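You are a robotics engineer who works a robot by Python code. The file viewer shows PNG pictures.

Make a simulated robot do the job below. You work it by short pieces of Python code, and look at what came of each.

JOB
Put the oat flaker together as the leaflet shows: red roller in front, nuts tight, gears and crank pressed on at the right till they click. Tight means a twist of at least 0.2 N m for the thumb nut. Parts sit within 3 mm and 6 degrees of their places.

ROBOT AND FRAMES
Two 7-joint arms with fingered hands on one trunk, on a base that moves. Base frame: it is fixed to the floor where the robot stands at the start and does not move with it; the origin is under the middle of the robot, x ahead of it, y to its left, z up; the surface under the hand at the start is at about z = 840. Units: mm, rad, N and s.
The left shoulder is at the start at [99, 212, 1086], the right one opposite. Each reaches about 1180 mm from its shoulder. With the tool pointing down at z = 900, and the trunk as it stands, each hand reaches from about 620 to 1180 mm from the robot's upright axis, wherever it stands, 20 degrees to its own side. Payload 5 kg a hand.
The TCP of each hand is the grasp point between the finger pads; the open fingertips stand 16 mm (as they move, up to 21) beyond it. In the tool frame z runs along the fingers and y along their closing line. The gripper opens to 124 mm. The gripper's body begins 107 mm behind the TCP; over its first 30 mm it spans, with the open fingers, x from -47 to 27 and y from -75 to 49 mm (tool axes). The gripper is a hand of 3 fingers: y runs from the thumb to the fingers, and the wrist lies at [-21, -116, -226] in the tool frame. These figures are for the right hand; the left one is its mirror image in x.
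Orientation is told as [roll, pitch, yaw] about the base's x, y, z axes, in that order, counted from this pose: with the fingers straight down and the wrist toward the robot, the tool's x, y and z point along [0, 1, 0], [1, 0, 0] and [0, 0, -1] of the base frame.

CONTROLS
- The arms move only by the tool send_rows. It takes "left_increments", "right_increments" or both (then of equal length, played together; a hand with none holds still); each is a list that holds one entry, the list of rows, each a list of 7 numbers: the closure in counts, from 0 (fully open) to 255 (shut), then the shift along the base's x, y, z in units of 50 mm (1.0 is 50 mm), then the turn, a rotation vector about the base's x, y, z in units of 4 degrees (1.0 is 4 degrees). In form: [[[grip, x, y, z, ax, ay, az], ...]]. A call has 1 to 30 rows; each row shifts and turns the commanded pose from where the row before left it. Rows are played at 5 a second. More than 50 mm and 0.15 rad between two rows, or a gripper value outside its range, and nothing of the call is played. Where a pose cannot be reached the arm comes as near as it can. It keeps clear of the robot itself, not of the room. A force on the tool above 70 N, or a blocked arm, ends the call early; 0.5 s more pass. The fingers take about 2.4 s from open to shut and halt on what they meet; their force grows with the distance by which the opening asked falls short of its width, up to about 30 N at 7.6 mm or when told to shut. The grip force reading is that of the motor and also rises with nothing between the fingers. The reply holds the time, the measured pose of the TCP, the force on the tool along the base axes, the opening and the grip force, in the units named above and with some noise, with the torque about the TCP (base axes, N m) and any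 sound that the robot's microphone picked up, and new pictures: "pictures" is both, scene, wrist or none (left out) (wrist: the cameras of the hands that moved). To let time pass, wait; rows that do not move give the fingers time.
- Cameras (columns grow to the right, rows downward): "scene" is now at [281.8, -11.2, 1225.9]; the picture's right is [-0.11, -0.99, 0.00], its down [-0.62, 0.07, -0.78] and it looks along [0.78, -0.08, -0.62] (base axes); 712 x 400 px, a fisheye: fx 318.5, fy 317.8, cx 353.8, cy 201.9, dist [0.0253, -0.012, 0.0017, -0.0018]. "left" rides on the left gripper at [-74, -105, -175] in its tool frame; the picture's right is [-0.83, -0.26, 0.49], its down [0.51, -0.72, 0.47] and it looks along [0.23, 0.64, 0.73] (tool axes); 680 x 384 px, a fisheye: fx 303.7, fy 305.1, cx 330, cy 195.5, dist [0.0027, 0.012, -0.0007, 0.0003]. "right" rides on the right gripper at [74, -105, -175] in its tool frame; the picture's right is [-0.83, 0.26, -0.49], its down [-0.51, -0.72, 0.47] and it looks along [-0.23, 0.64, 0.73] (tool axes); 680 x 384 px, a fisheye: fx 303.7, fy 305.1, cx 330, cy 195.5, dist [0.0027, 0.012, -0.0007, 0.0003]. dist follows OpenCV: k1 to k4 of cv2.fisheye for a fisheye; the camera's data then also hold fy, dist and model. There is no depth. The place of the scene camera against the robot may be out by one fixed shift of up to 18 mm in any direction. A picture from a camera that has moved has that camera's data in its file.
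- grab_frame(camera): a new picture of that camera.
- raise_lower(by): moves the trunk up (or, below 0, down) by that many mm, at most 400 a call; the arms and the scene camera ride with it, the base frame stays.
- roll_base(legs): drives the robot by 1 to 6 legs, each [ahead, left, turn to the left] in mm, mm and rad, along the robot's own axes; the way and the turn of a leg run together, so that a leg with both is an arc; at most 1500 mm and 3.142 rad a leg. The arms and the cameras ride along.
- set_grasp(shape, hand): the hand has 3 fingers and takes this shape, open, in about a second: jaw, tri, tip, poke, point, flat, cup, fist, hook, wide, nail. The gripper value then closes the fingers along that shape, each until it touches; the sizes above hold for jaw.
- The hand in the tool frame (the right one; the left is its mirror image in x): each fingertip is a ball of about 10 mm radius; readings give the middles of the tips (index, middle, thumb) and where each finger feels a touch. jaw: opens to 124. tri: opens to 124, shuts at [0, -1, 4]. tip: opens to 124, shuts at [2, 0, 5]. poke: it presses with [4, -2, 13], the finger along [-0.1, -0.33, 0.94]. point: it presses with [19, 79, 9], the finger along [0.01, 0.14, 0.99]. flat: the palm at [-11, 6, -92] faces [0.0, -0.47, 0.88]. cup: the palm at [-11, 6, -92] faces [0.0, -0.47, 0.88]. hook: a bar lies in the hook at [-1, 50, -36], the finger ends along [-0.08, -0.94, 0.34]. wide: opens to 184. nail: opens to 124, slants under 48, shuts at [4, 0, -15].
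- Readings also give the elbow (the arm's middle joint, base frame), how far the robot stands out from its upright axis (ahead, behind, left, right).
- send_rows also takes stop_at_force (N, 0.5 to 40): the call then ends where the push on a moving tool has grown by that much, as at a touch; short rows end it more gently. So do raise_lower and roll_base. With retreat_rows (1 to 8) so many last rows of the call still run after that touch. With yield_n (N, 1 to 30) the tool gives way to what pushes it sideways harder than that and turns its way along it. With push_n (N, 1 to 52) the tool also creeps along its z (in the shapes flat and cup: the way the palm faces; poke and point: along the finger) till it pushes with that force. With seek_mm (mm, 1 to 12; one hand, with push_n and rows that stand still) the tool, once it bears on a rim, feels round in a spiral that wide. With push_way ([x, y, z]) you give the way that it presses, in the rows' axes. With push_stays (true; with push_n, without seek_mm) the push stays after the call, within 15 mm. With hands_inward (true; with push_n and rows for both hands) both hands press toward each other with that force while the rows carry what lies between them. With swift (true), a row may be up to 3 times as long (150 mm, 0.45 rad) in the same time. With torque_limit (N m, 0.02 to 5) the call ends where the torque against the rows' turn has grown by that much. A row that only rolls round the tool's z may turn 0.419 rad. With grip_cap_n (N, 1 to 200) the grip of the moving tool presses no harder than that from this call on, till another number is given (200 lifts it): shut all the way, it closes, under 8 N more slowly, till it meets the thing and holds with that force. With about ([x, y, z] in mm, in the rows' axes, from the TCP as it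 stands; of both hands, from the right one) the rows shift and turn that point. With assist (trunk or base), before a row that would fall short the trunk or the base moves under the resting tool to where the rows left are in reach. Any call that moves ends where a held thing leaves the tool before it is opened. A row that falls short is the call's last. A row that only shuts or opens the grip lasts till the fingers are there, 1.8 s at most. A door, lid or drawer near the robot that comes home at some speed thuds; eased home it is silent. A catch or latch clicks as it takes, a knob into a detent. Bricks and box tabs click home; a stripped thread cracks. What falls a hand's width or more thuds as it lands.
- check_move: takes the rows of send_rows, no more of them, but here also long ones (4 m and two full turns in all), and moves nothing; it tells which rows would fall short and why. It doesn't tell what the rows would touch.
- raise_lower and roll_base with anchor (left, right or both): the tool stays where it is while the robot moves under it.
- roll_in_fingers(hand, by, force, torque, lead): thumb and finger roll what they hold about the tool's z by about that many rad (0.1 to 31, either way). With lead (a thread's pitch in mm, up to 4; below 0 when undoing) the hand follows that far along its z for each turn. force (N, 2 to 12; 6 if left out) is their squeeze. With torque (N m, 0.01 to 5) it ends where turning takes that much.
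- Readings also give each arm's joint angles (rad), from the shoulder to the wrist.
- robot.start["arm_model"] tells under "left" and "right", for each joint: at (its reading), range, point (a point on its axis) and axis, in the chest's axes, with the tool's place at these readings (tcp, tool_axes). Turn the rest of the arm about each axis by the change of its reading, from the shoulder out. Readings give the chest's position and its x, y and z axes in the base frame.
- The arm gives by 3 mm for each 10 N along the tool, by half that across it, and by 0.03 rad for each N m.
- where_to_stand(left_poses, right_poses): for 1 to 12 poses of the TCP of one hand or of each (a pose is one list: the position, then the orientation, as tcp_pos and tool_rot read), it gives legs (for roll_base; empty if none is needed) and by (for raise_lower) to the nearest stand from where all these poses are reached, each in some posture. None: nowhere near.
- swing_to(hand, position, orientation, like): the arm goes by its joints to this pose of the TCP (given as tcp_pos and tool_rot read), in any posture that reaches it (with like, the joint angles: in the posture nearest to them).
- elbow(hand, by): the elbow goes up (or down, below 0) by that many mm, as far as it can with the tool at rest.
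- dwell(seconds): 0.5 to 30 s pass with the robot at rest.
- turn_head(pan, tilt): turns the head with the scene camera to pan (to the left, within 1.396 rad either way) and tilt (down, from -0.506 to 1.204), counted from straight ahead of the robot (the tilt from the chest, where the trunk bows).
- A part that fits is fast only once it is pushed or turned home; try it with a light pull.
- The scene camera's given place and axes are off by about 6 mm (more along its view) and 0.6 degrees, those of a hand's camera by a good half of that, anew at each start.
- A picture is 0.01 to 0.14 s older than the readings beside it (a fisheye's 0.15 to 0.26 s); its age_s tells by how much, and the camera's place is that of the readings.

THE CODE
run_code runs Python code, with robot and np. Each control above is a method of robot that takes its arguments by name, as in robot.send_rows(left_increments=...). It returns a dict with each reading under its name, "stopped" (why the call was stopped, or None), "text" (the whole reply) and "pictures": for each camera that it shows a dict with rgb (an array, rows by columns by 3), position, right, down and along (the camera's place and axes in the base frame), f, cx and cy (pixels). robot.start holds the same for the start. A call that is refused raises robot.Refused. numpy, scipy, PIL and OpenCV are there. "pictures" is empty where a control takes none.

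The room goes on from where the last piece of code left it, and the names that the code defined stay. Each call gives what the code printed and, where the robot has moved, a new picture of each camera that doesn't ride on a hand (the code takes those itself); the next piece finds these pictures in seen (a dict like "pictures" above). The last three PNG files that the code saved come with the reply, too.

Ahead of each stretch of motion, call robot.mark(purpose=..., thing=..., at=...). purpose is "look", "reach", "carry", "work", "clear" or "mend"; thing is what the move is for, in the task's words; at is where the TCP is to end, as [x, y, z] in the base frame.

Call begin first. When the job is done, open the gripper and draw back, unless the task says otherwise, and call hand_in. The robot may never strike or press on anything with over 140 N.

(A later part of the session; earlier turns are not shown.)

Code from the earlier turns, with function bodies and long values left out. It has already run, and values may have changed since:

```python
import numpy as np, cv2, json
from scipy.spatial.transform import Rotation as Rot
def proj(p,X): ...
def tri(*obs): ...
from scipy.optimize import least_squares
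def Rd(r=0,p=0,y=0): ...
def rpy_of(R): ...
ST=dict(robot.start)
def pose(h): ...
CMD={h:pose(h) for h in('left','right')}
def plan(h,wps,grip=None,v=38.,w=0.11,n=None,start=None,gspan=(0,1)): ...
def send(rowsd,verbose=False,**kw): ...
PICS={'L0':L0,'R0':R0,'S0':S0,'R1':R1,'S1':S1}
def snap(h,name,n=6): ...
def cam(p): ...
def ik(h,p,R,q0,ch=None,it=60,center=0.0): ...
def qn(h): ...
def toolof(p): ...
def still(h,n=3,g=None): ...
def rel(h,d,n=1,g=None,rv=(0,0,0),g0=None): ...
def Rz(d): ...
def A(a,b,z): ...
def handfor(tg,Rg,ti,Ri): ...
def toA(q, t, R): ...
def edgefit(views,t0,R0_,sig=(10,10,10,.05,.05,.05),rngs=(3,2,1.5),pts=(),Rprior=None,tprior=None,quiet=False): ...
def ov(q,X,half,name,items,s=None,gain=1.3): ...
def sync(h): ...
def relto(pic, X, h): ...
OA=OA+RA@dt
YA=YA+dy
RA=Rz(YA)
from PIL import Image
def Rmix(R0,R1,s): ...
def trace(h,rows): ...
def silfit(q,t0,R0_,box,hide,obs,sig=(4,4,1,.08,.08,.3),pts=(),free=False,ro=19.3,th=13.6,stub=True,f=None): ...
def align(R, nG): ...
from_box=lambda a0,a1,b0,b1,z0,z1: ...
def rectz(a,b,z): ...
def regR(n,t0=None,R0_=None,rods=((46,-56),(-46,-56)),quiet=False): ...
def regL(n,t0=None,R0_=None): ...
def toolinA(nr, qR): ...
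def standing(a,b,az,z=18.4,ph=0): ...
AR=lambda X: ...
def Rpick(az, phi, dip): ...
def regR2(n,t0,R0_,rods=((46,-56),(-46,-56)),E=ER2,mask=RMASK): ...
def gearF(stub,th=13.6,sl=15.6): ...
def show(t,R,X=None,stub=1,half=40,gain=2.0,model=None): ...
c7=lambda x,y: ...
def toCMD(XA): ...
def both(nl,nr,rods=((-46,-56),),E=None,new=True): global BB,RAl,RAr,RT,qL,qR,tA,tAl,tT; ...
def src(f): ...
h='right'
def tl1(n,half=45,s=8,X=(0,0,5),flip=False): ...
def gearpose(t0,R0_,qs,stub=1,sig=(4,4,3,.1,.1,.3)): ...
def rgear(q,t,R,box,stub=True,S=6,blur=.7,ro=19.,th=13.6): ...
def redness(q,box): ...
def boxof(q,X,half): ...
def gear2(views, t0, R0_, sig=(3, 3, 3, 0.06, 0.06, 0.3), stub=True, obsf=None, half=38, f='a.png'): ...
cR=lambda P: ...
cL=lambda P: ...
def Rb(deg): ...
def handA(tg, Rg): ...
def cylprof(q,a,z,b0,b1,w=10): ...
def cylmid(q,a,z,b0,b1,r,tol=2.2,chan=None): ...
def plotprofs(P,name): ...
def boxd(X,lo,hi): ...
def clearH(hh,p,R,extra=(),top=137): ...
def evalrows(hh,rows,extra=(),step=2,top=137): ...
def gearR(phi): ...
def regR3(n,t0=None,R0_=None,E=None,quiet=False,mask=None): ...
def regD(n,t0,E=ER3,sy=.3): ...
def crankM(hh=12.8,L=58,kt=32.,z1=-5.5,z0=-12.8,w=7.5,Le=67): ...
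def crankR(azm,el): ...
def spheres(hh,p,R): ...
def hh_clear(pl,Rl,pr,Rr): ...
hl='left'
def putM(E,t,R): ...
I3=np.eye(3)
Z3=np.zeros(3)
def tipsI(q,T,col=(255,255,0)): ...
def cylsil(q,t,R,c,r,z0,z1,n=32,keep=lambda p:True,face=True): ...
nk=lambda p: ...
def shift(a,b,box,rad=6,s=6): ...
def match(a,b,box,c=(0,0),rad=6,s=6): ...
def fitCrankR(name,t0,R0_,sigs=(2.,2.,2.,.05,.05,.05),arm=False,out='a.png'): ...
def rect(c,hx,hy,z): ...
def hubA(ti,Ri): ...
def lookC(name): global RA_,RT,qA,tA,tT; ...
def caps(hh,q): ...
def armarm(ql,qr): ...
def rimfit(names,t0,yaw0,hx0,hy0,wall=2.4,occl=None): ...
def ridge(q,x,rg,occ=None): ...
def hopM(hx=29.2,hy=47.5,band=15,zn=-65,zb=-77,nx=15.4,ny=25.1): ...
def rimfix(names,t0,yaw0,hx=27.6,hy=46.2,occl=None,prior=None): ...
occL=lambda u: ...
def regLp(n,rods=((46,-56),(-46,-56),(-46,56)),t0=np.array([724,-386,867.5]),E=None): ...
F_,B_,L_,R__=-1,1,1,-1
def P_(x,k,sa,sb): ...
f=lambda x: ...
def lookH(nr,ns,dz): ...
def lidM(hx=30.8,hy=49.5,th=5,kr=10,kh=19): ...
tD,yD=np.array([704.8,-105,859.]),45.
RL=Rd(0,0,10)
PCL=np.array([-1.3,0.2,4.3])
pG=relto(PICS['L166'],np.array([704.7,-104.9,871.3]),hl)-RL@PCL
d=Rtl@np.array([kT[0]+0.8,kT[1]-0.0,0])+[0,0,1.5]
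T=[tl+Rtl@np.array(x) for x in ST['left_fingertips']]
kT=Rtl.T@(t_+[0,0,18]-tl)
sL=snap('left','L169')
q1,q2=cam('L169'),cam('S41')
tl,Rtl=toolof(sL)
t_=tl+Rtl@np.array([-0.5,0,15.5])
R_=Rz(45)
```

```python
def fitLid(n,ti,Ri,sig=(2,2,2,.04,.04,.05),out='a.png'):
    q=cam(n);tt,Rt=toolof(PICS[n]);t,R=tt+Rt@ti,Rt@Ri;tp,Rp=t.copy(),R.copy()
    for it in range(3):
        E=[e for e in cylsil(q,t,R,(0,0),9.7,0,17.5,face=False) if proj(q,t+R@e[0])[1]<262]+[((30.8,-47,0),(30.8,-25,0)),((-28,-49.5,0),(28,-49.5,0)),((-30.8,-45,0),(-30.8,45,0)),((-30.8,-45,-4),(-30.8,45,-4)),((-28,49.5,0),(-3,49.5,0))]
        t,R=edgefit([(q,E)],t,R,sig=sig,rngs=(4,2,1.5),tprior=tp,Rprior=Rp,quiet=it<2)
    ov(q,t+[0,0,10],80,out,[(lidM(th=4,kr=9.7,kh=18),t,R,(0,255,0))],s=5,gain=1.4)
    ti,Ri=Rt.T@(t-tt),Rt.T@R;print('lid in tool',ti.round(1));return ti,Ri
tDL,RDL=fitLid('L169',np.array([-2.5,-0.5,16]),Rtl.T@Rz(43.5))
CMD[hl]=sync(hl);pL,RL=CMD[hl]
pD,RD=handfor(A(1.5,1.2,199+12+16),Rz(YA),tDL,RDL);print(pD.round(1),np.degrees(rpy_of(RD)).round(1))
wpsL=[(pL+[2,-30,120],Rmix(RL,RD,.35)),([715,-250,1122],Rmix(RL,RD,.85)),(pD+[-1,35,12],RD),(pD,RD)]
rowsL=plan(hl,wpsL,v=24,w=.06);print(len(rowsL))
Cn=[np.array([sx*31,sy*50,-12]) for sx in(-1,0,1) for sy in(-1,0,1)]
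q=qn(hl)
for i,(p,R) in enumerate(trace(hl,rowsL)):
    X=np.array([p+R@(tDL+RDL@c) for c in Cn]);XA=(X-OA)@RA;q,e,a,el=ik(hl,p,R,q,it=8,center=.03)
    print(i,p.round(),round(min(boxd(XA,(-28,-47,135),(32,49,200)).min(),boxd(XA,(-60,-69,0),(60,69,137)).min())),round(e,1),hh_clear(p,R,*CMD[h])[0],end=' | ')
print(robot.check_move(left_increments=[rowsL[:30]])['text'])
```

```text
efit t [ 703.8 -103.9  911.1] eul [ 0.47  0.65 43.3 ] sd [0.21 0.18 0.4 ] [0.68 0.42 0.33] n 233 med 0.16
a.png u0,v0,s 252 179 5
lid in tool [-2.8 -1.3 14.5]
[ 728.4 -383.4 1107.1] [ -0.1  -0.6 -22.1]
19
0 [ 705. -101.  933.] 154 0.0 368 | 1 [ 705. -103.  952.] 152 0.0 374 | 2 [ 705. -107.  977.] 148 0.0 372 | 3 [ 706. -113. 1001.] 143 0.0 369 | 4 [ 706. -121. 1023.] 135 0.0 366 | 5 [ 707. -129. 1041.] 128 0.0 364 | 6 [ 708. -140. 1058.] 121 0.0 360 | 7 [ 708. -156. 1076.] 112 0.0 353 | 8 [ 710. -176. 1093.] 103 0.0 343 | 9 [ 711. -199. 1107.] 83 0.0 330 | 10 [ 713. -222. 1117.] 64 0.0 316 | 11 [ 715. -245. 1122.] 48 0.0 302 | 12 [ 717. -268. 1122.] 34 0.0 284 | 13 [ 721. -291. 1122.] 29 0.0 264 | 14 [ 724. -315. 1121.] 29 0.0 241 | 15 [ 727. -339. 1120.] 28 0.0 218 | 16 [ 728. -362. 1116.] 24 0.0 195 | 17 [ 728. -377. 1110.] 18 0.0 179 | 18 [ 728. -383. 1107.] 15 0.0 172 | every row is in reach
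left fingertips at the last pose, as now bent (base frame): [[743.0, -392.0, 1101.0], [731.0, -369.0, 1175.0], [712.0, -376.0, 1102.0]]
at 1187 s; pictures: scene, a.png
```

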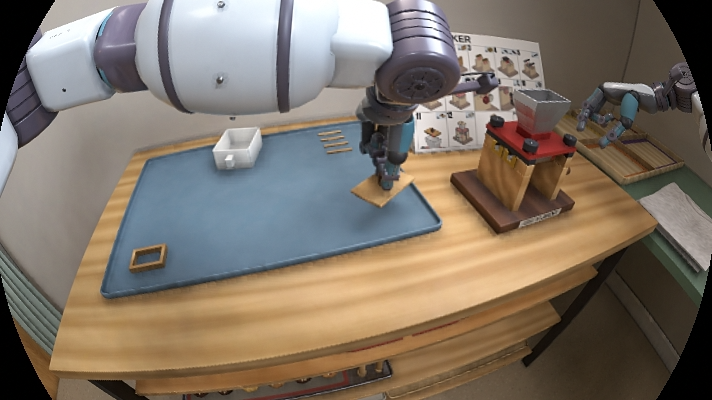

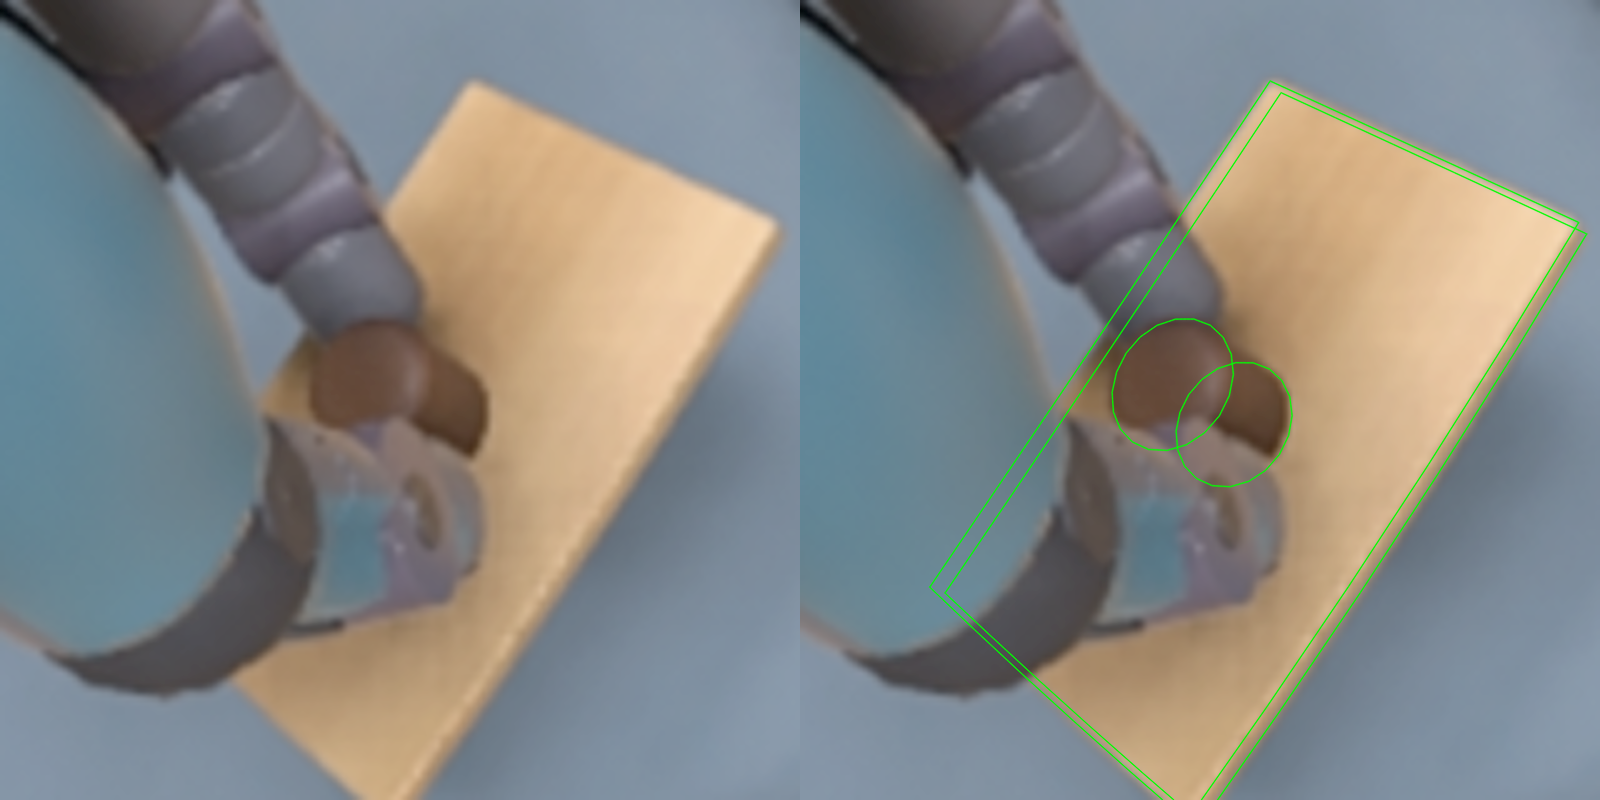

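```python
rowsL=plan(hl,wpsL,v=21,w=.06)
r=send({hl:rowsL})
print(ST['left_fingertips'],ST.get('left_touch'))
sL=snap('left','L170');sS=snap('scene','S42');sR=snap('right','R183')
tDL,RDL=fitLid('L170',tDL,RDL,out='c.png')
qA0,tA0,RA0=regR2('R182',np.array([724.2,-386.5,865.9]),RA,rods=((46,-56),(-46,-56),(-46,56)))
xr=rimfix([qA0,toA(cam('S39'),OA,RA)],[2,1.2,199],0)
qA,tA,RA_=regR2('R183',tA0,RA0,rods=((46,-56),(-46,-56),(-46,56)));qSA=toA(cam('S42'),OA,RA)
rimE=rect((xr[0],xr[1]),28.9,47.3,xr[2]);c=np.array([1.5,1.2,227.])
mr=ov(qA,np.array([0,0,210.]),75,'a.png',[(lidM(th=4,kr=9.7,kh=18),c,I3,(0,255,0)),(rimE,Z3,I3,(0,255,255))],s=5,gain=1.6)
ms=ov(qSA,np.array([0,0,210.]),40,'b.png',[(lidM(th=4,kr=9.7,kh=18),c,I3,(0,255,0)),(rimE,Z3,I3,(0,255,255))],s=9,gain=1.6)
```

```text
DEV left [3.2 2.3 0.1] 0.006
  >> ["left joints allow a turn about the tool's z of: [1.745, -0.873]"]
left: t=1192.4 pos=[731.6, -381.1, 1107.2] rpy=[-0.3, -0.9, -22.3] F=[-0.4, -0.3, -0.2] T=[-0.01, -0.01, 0.02] open=13.7 gf=5.8
[[-2.9, 17.3, 6.4], [11.3, -2.9, -69.7], [-1.5, -17.0, 2.8]] [[-2.9, 8.6, 5.3], None, [-2.6, -10.3, 4.5]]
efit t [ 730.1 -384.  1090.5] eul [-5.000e-02 -1.000e-02  1.338e+01] sd [0.32 0.13 0.54] [0.67 0.44 0.34] n 245 med 0.11
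c.png u0,v0,s 252 178 5
lid in tool [-2.4  0.1 16.5]
efit t [ 724.4 -386.4  865.4] eul [-0.18 -0.25 11.19] sd [0.17 0.3  0.38] [0.09 0.11 0.08] n 331 med 0.09
[ 1.8900e+00 -1.2000e+00  1.9981e+02 -1.2000e-01] [54, 55] 0.11
efit t [ 724.1 -386.4  865.9] eul [-0.18 -0.32 11.17] sd [0.18 0.28 0.36] [0.09 0.11 0.09] n 331 med 0.09
a.png u0,v0,s 50 41 5
b.png u0,v0,s 504 52 9
at 1192 s; pictures: scene, c.png, a.png, b.png
```

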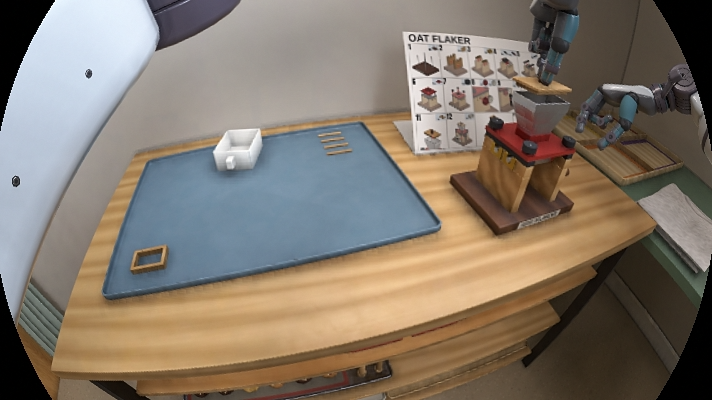

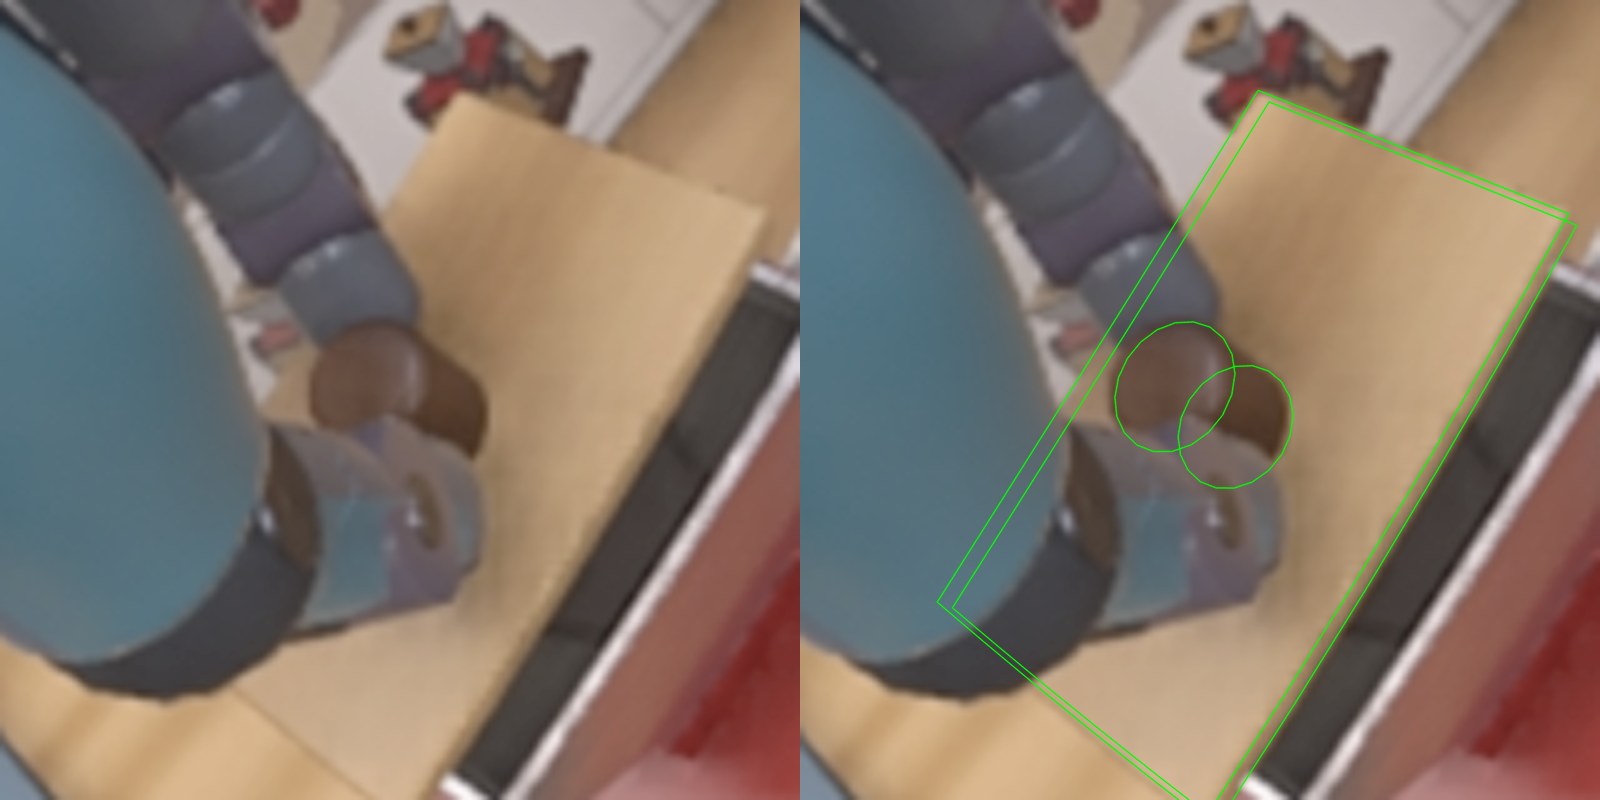

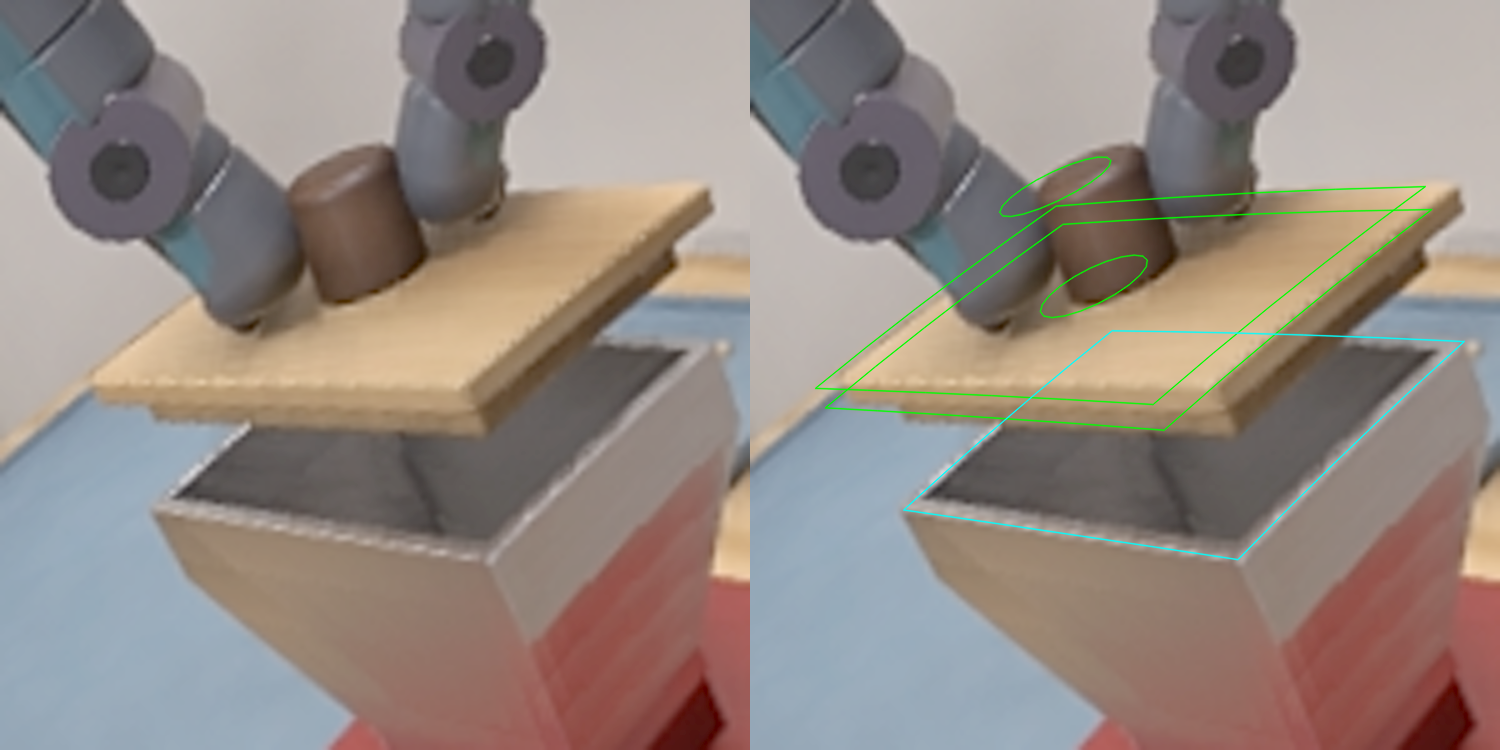

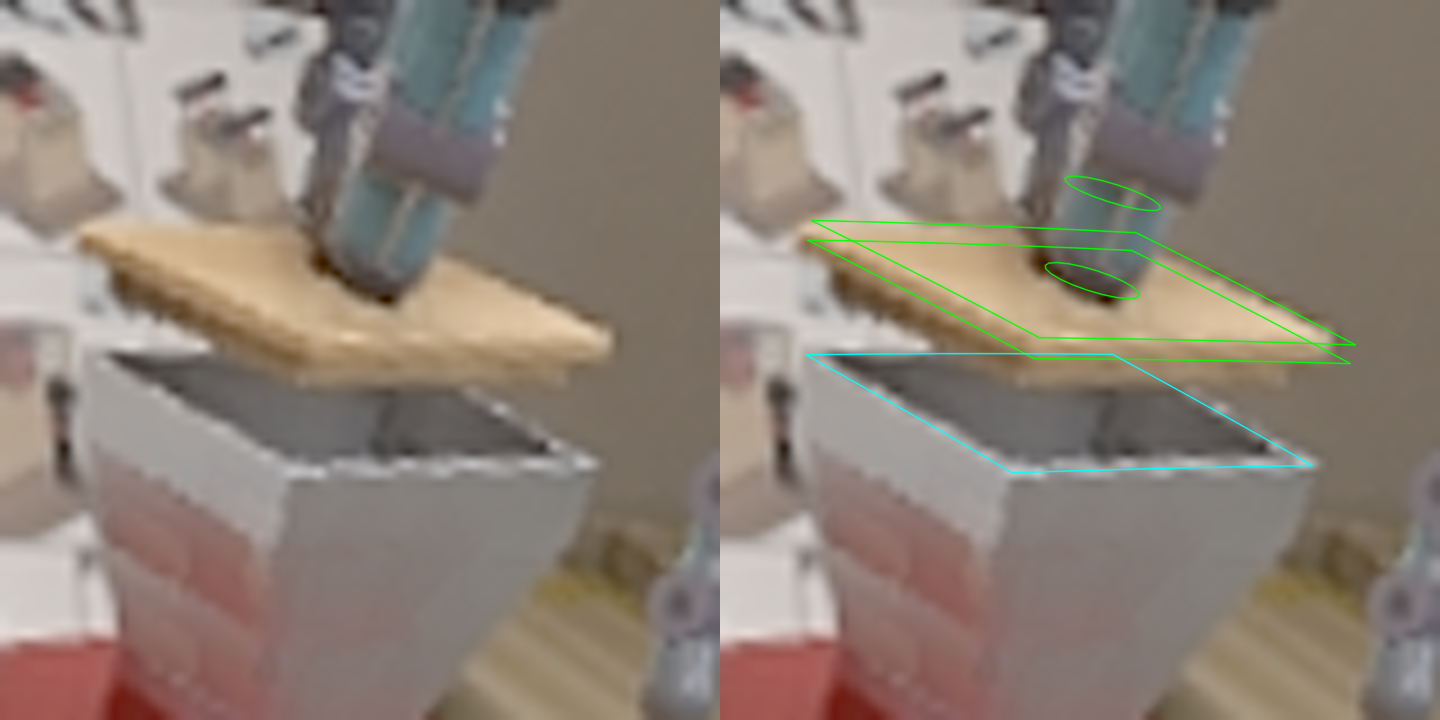

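```python
def lidfit(obs,cams,x0,sg):
    def P(x,k,sa,sb):
        if k=='rim':return np.array([xr[0]+sa*28.9,xr[1]+sb*47.3,xr[2]])
        m={'top':(x[6],x[7],0),'bot':(x[6],x[7],-x[8]),'plug':(x[9],x[10],x[11])}[k]
        return x[:3]+Rot.from_rotvec(x[3:6]).as_matrix()@np.array([sa*m[0],sb*m[1],m[2]])
    f=lambda x:np.r_[np.concatenate([(proj(cams[c],P(x,k,sa,sb))+x[12+2*c:14+2*c]-uv)/.5 for c,k,sa,sb,uv in obs]),(x-x0)/sg]
    s=least_squares(f,x0,loss='soft_l1');x=s.x;sd=np.sqrt(np.diag(np.linalg.inv(s.jac.T@s.jac)))
    pl_=x[:3]+Rot.from_rotvec(x[3:6]).as_matrix()@[0,0,x[11]]
    print('top-rim',(x[:3]-xr[:3]).round(1),'plug-rim',(pl_-xr[:3]).round(1),'rot',np.degrees(x[3:6]).round(1),sd[:3].round(1),np.degrees(sd[3:6]).round(1),'dims',x[6:12].round(1),'off',x[12:].round(1));print(np.abs(s.fun[:2*len(obs)]).reshape(-1,2).max(1).round(1));return x
obs=[(0,'top',F_,L_,mr(90,385)),(0,'top',F_,R__,mr(467,390)),(0,'top',B_,R__,mr(710,185)),(0,'bot',F_,L_,mr(100,403)),(0,'bot',F_,R__,mr(475,410)),(0,'bot',B_,R__,mr(715,205)),(0,'plug',F_,L_,mr(157,420)),(0,'plug',F_,R__,mr(490,437)),(0,'plug',B_,R__,mr(680,265)),(0,'rim',F_,L_,mr(153,510)),(0,'rim',F_,R__,mr(488,562)),(0,'rim',B_,R__,mr(715,341)),
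(1,'top',B_,L_,ms(80,230)),(1,'top',F_,L_,ms(312,342)),(1,'top',F_,R__,ms(612,335)),(1,'bot',B_,L_,ms(76,248)),(1,'bot',F_,L_,ms(305,362)),(1,'bot',F_,R__,ms(607,356)),(1,'plug',B_,L_,ms(110,295)),(1,'plug',F_,L_,ms(305,387)),(1,'plug',F_,R__,ms(568,383)),(1,'rim',B_,L_,ms(85,352)),(1,'rim',F_,L_,ms(291,475)),(1,'rim',F_,R__,ms(595,463))]
xD=lidfit(obs,[qA,qSA],np.r_[5,0,227,0,0,0,30.8,49.5,4,25.5,44,-11,0,0,0,0],np.r_[9,9,9,.1,.1,.1,.5,.5,1,2,2,3,1,1,2,2])
```

```text
top-rim [ 5.   0.6 24.6] plug-rim [ 4.8  0.7 13.2] rot [0.4 0.7 2.6] [0.5 0.5 0.4] [0.2 0.4 0.3] dims [ 30.4  49.9   3.6  24.9  44.  -11.4] off [-0. -0.  0. -0.]
[0.6 0.9 0.2 0.1 0.2 0.2 1.2 0.7 0.1 0.2 1.  0.4 0.4 0.5 1.5 0.5 1.  0.5
 0.4 1.6 1.3 0.6 0.5 0.6]
at 1192 s; pictures: none, as the robot has not moved
```

```python
Rc=Rot.from_rotvec(RA@np.radians([-0.4,-0.7,-2.6])).as_matrix()
pL,RL=CMD[hl]
r=send({hl:plan(hl,[(pL+RA@np.array([-4.9,-0.7,-9]),Rc@RL)],n=4)})
snap('scene','S43');snap('right','R184')
def lidlook(nr,ns,c,R=I3):
    global qA,qSA,tA,RA_,mr,ms
    qA,tA,RA_=regR2(nr,tA0,RA0,rods=((46,-56),(-46,-56),(-46,56)));qSA=toA(cam(ns),OA,RA)
    M=lidM(30.4,49.9,3.6,9.7,18)+rect((0,0),24.9,44,-11.4)
    mr=ov(qA,np.array([0,0,205.]),75,'a.png',[(M,c,R,(0,255,0)),(rimE,Z3,I3,(0,255,255))],s=5,gain=1.6)
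    ms=ov(qSA,np.array([0,0,205.]),40,'b.png',[(M,c,R,(0,255,0)),(rimE,Z3,I3,(0,255,255))],s=9,gain=1.6)
lidlook('R184','S43',xr[:3]+[0,0,15.6])
```

```text
>> ["left joints allow a turn about the tool's z of: [1.745, -1.047]"]
left: t=1193.5 pos=[725.4, -386.5, 1097.9] rpy=[-0.2, -1.7, -24.8] F=[0.0, -0.1, -0.7] T=[0.03, 0.06, 0.0] open=13.7 gf=6.1
efit t [ 724.2 -387.1  865.4] eul [-0.16 -0.25 11.17] sd [0.17 0.3  0.38] [0.09 0.09 0.08] n 339 med 0.08
a.png u0,v0,s 53 47 5
b.png u0,v0,s 503 54 9
at 1193 s; pictures: scene, a.png, b.png
```

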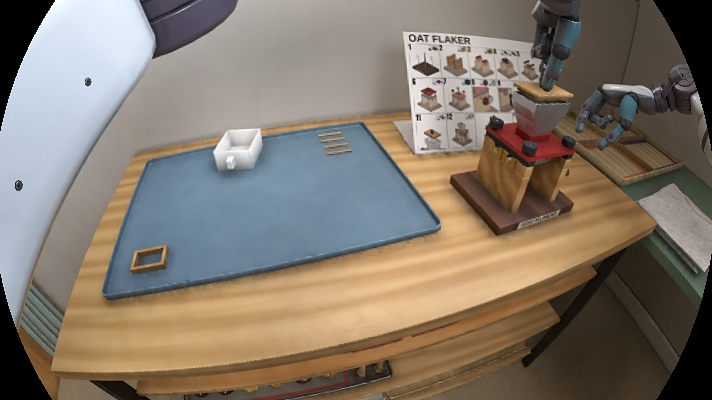

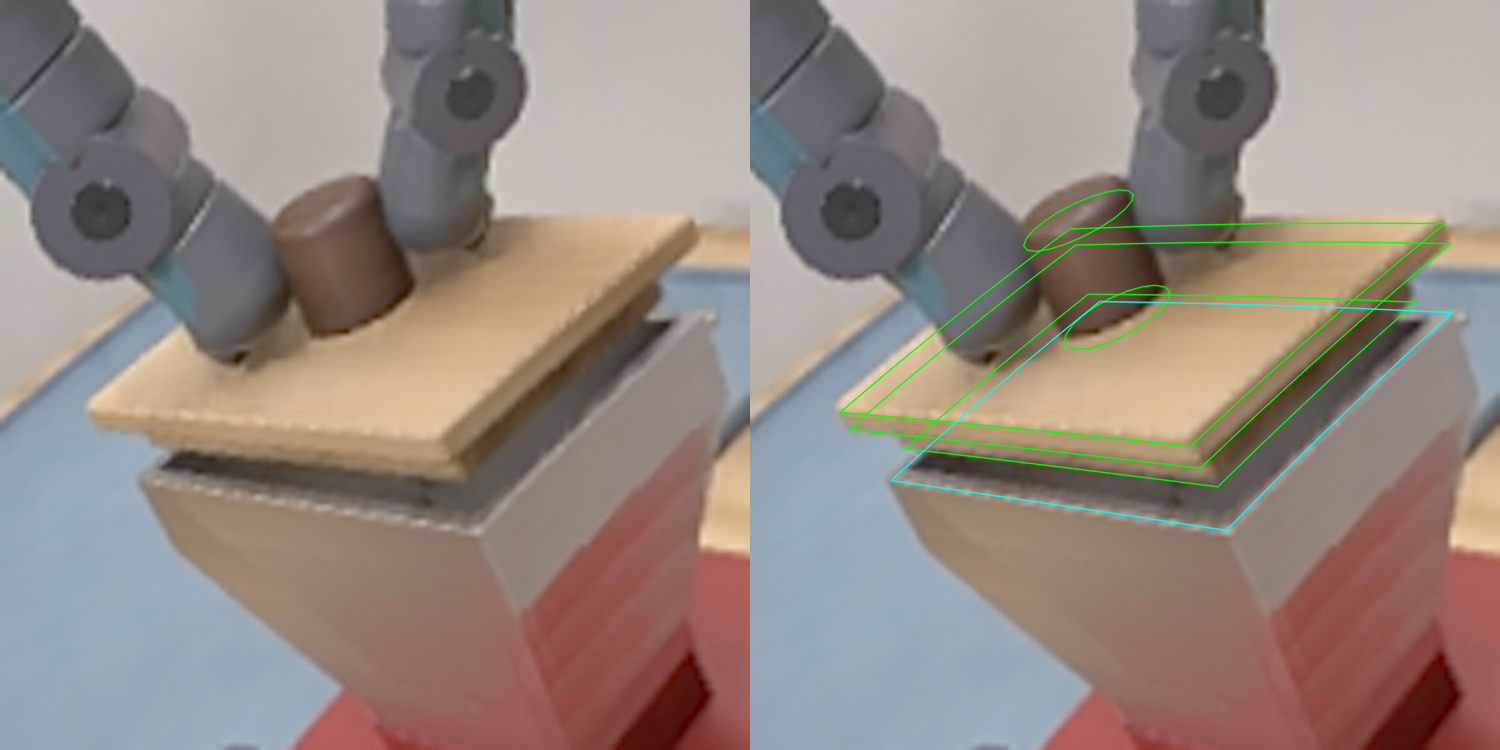

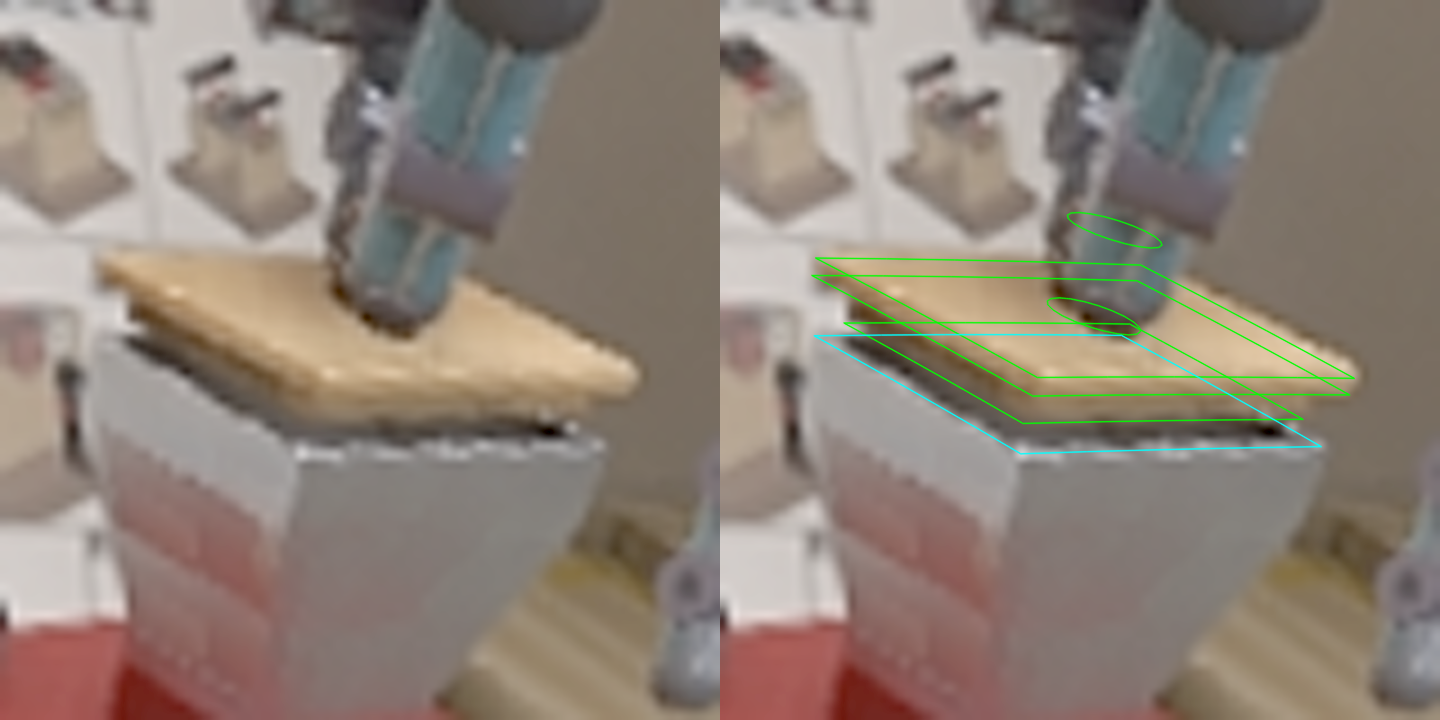

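```python
z0_=pose(hl)[0].copy()
robot.mark(purpose='carry',thing='lid',at=(z0_+[0,0,-13]).round().tolist())
r=send({hl:rel(hl,[0,0,-15.5],6)+still(hl,1)},stop_at_force=2.5)
print(pose(hl)[0]-z0_,ST['left_fingertips'],ST.get('left_touch'))
snap('scene','S44');snap('right','R185')
lidlook('R185','S44',xr[:3]+[0,0,3.6])
```

```text
>> ["left joints allow a turn about the tool's z of: [1.745, -1.047]", "stopped in row 6 (left hand): the force on the tool changed by as much as was asked; the commanded pose now lies on the row's line, as far along as the tool got"]
STOPPED stopped in row 6 (left hand): the force on the tool changed by as much as was asked; the commanded pose now lies on the row's line, as far along as the tool got
left: t=1195.2 pos=[724.4, -384.5, 1087.4] rpy=[-0.2, -1.6, -24.8] F=[0.2, -0.1, 0.7] T=[0.0, 0.0, 0.02] open=14.8 gf=7.8
[ -1.    2.  -10.5] [[-1.3, 16.0, 5.2], [12.0, -2.4, -71.1], [-1.5, -17.0, 2.8]] [[-2.8, 9.6, 4.3], None, [-2.0, -10.8, 3.9]]
efit t [ 724.2 -386.5  865.8] eul [-0.17 -0.28 11.18] sd [0.18 0.33 0.47] [0.09 0.12 0.08] n 329 med 0.08
a.png u0,v0,s 53 46 5
b.png u0,v0,s 503 54 9
at 1195 s; pictures: scene, a.png, b.png
```

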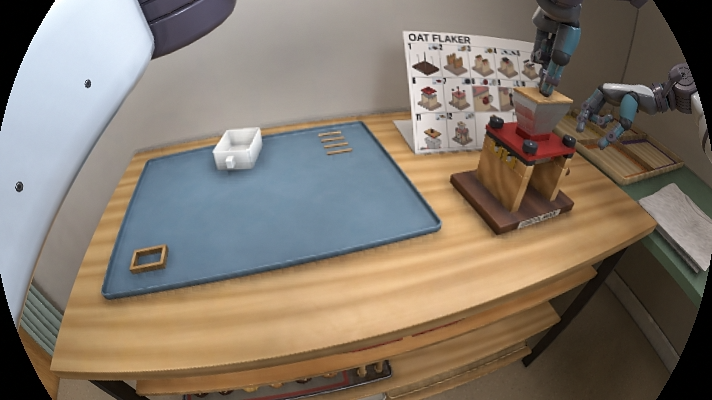

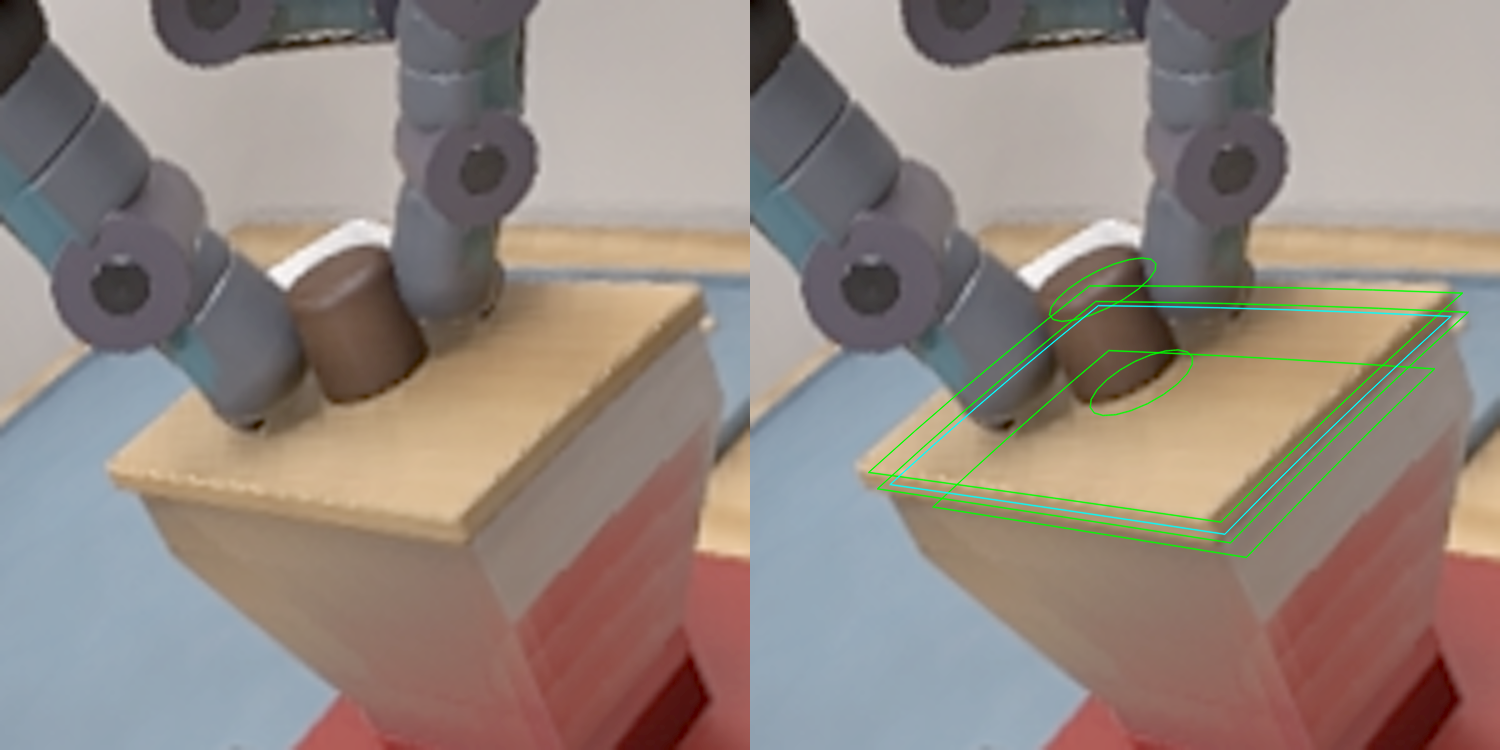

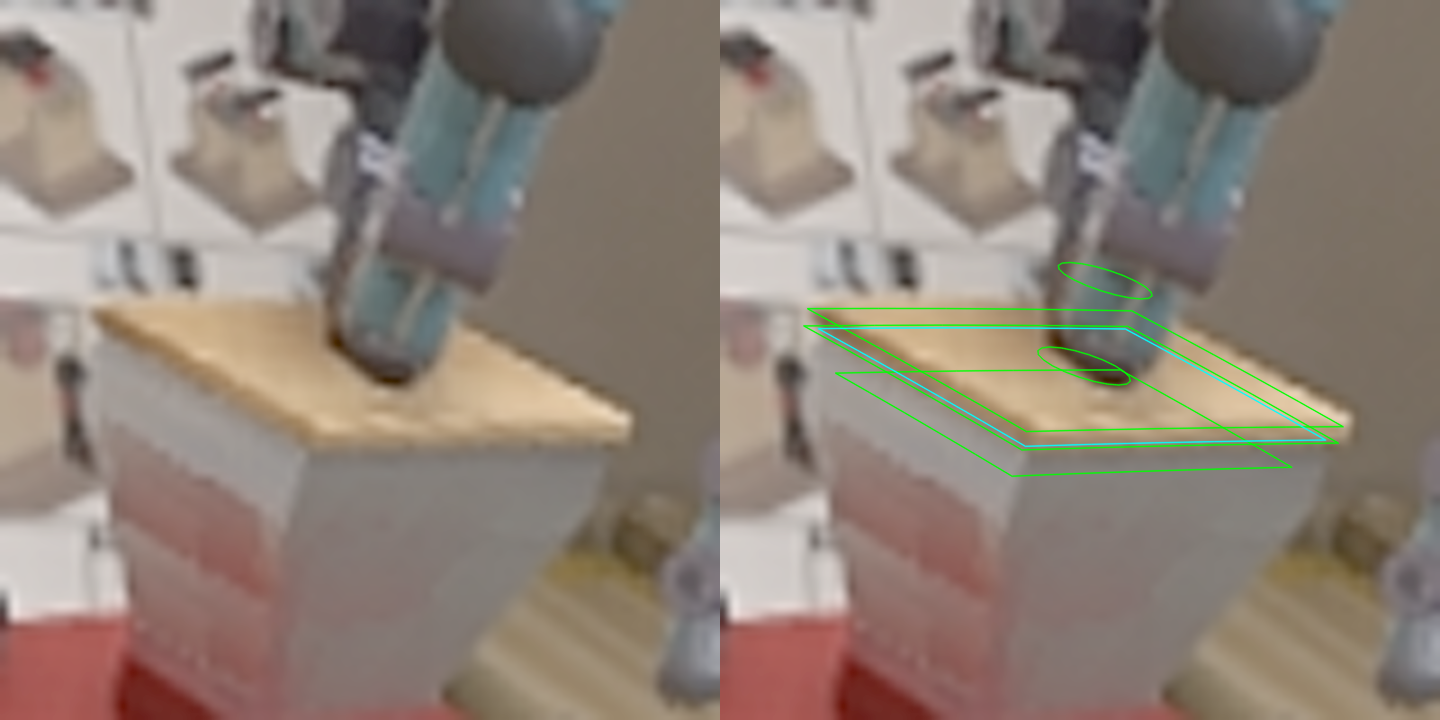

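```python
cD=np.array([940,193,898.6]);yW=-4.6
def drawM(hx=54.7,hy=42.6,H=50,hl_=16,hw=7,z0=-14,z1=-34):
    E=rect((0,0),hx,hy,0)+rect((0,0),hx,hy,-H)+[((sx*hx,sy*hy,0),(sx*hx,sy*hy,-H)) for sx in(-1,1) for sy in(-1,1)]
    E+=rect((-hx-hl_/2,0),hl_/2,hw,z0)+rect((-hx-hl_/2,0),hl_/2,hw,z1)+[((-hx-hl_,sy*hw,z0),(-hx-hl_,sy*hw,z1)) for sy in(-1,1)]
    return E
w1=ov(cam('L155'),cD-[10,0,25],60,'a.png',[(drawM(),cD,Rz(yW),(0,255,0))],s=6,gain=.8)
w2=ov(cam('R167'),cD-[10,0,25],55,'b.png',[(drawM(),cD,Rz(yW),(0,255,0))],s=6,gain=.8)
w3=ov(cam('R173'),cD-[10,0,25],34,'c.png',[(drawM(),cD,Rz(yW),(0,255,0))],s=10,gain=.8)
```

```text
a.png u0,v0,s 364 133 6
b.png u0,v0,s 128 211 6
c.png u0,v0,s 86 66 10
at 1195 s; pictures: a.png, b.png, c.png
```

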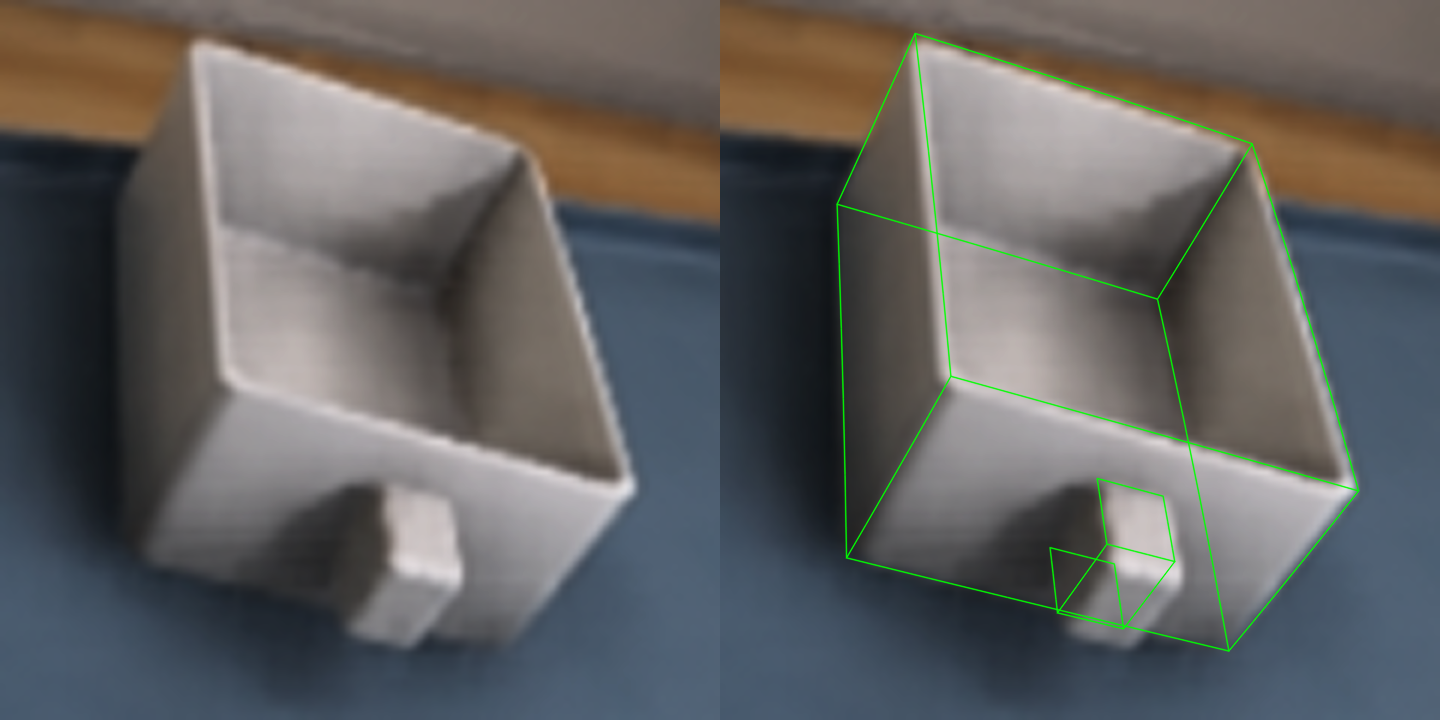

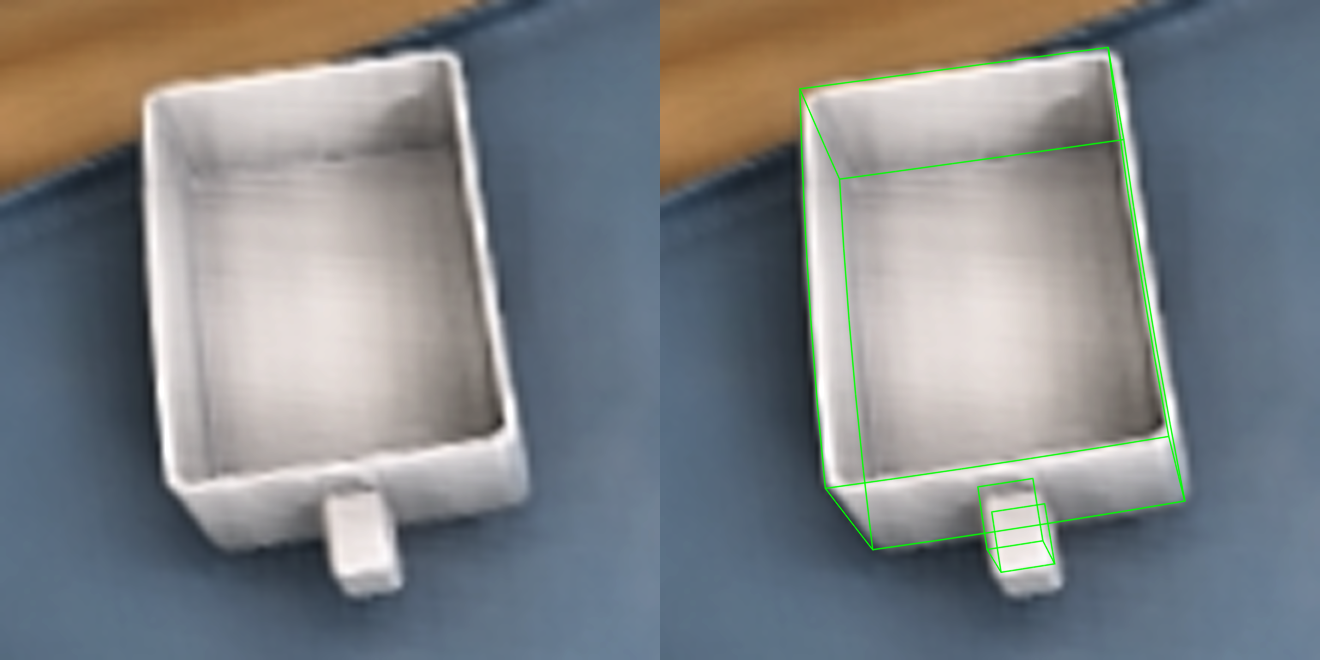

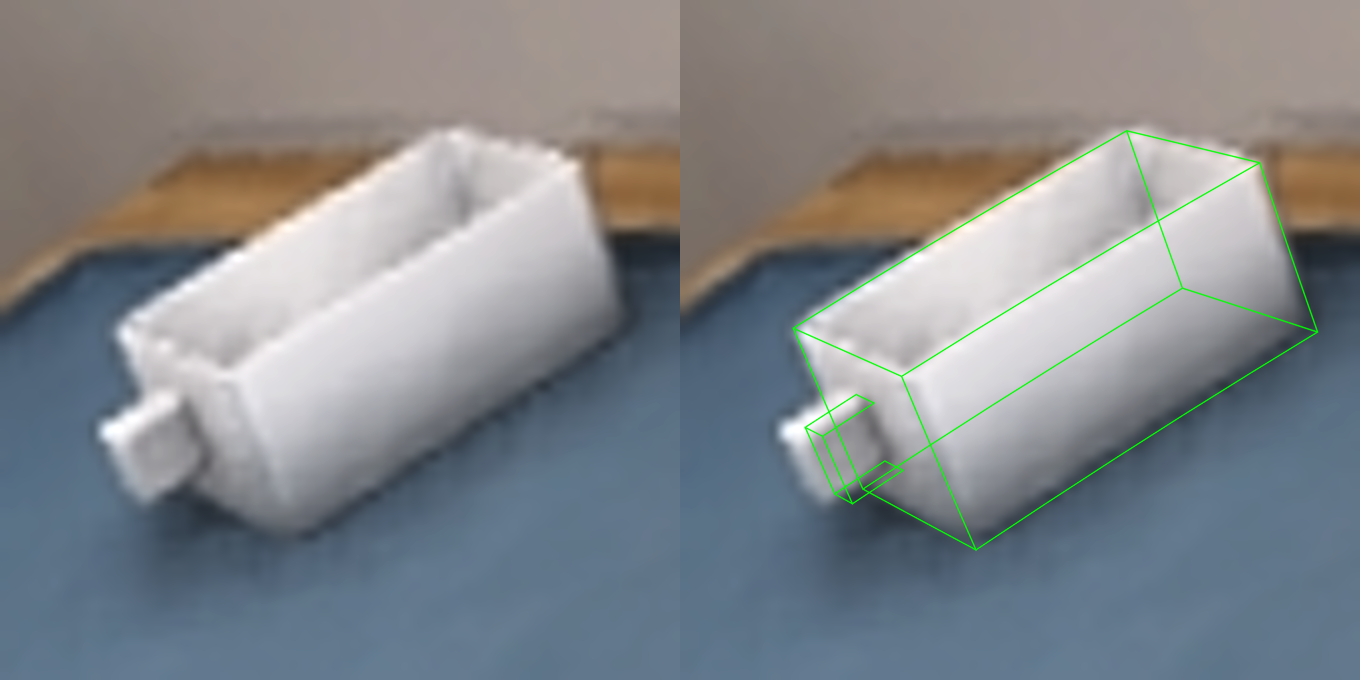

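```python
def cropx(n,box,s,name,gain=1.5):
    im=PICS[n]['rgb'][box[1]:box[3],box[0]:box[2]];im=cv2.resize(im,None,fx=s,fy=s,interpolation=cv2.INTER_CUBIC);Image.fromarray(np.clip(255*(im/255.)**(1/gain),0,255).astype(np.uint8)).save(name)
# which pictures see the lower leaflet panels largest?
qa,qb=cam('L164'),cam('R179')
Xf,e=tri((qa,828/2,318/2),(qb,650/2,318/2));print(Xf,e)
res=[]
for n,p in PICS.items():
    if not isinstance(p,dict) or p.get('name') not in('left','right'):continue
    q=cam(n);d=Xf-q['position'];u=proj(q,Xf)
    if d@q['along']>0 and 30<u[0]<650 and 20<u[1]<360:res.append((round(np.linalg.norm(d)),n,u.round().tolist()))
print(sorted(res)[:25])
```

```text
[ 937.37694424 -453.77573     895.42350647] [0.5, 0.5]
[(272, 'R163', [204.0, 58.0]), (273, 'R164', [204.0, 60.0]), (279, 'R161', [203.0, 71.0]), (279, 'R162', [200.0, 70.0]), (280, 'R160', [201.0, 70.0]), (283, 'R159', [200.0, 77.0]), (312, 'R158', [253.0, 77.0]), (314, 'R108', [220.0, 50.0]), (314, 'R109', [220.0, 47.0]), (341, 'R35', [136.0, 349.0]), (342, 'R36', [136.0, 353.0]), (378, 'R115', [361.0, 54.0]), (378, 'R116', [363.0, 56.0]), (379, 'R117', [361.0, 58.0]), (379, 'R120', [360.0, 55.0]), (382, 'R118', [363.0, 62.0]), (382, 'R119', [362.0, 62.0]), (384, 'L55', [259.0, 328.0]), (385, 'R121', [346.0, 62.0]), (386, 'R122', [346.0, 63.0]), (388, 'L43', [539.0, 20.0]), (388, 'R114', [352.0, 63.0]), (388, 'R44', [155.0, 329.0]), (388, 'R45', [154.0, 330.0]), (389, 'R123', [347.0, 68.0])]
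at 1195 s; pictures: none, as the robot has not moved
```

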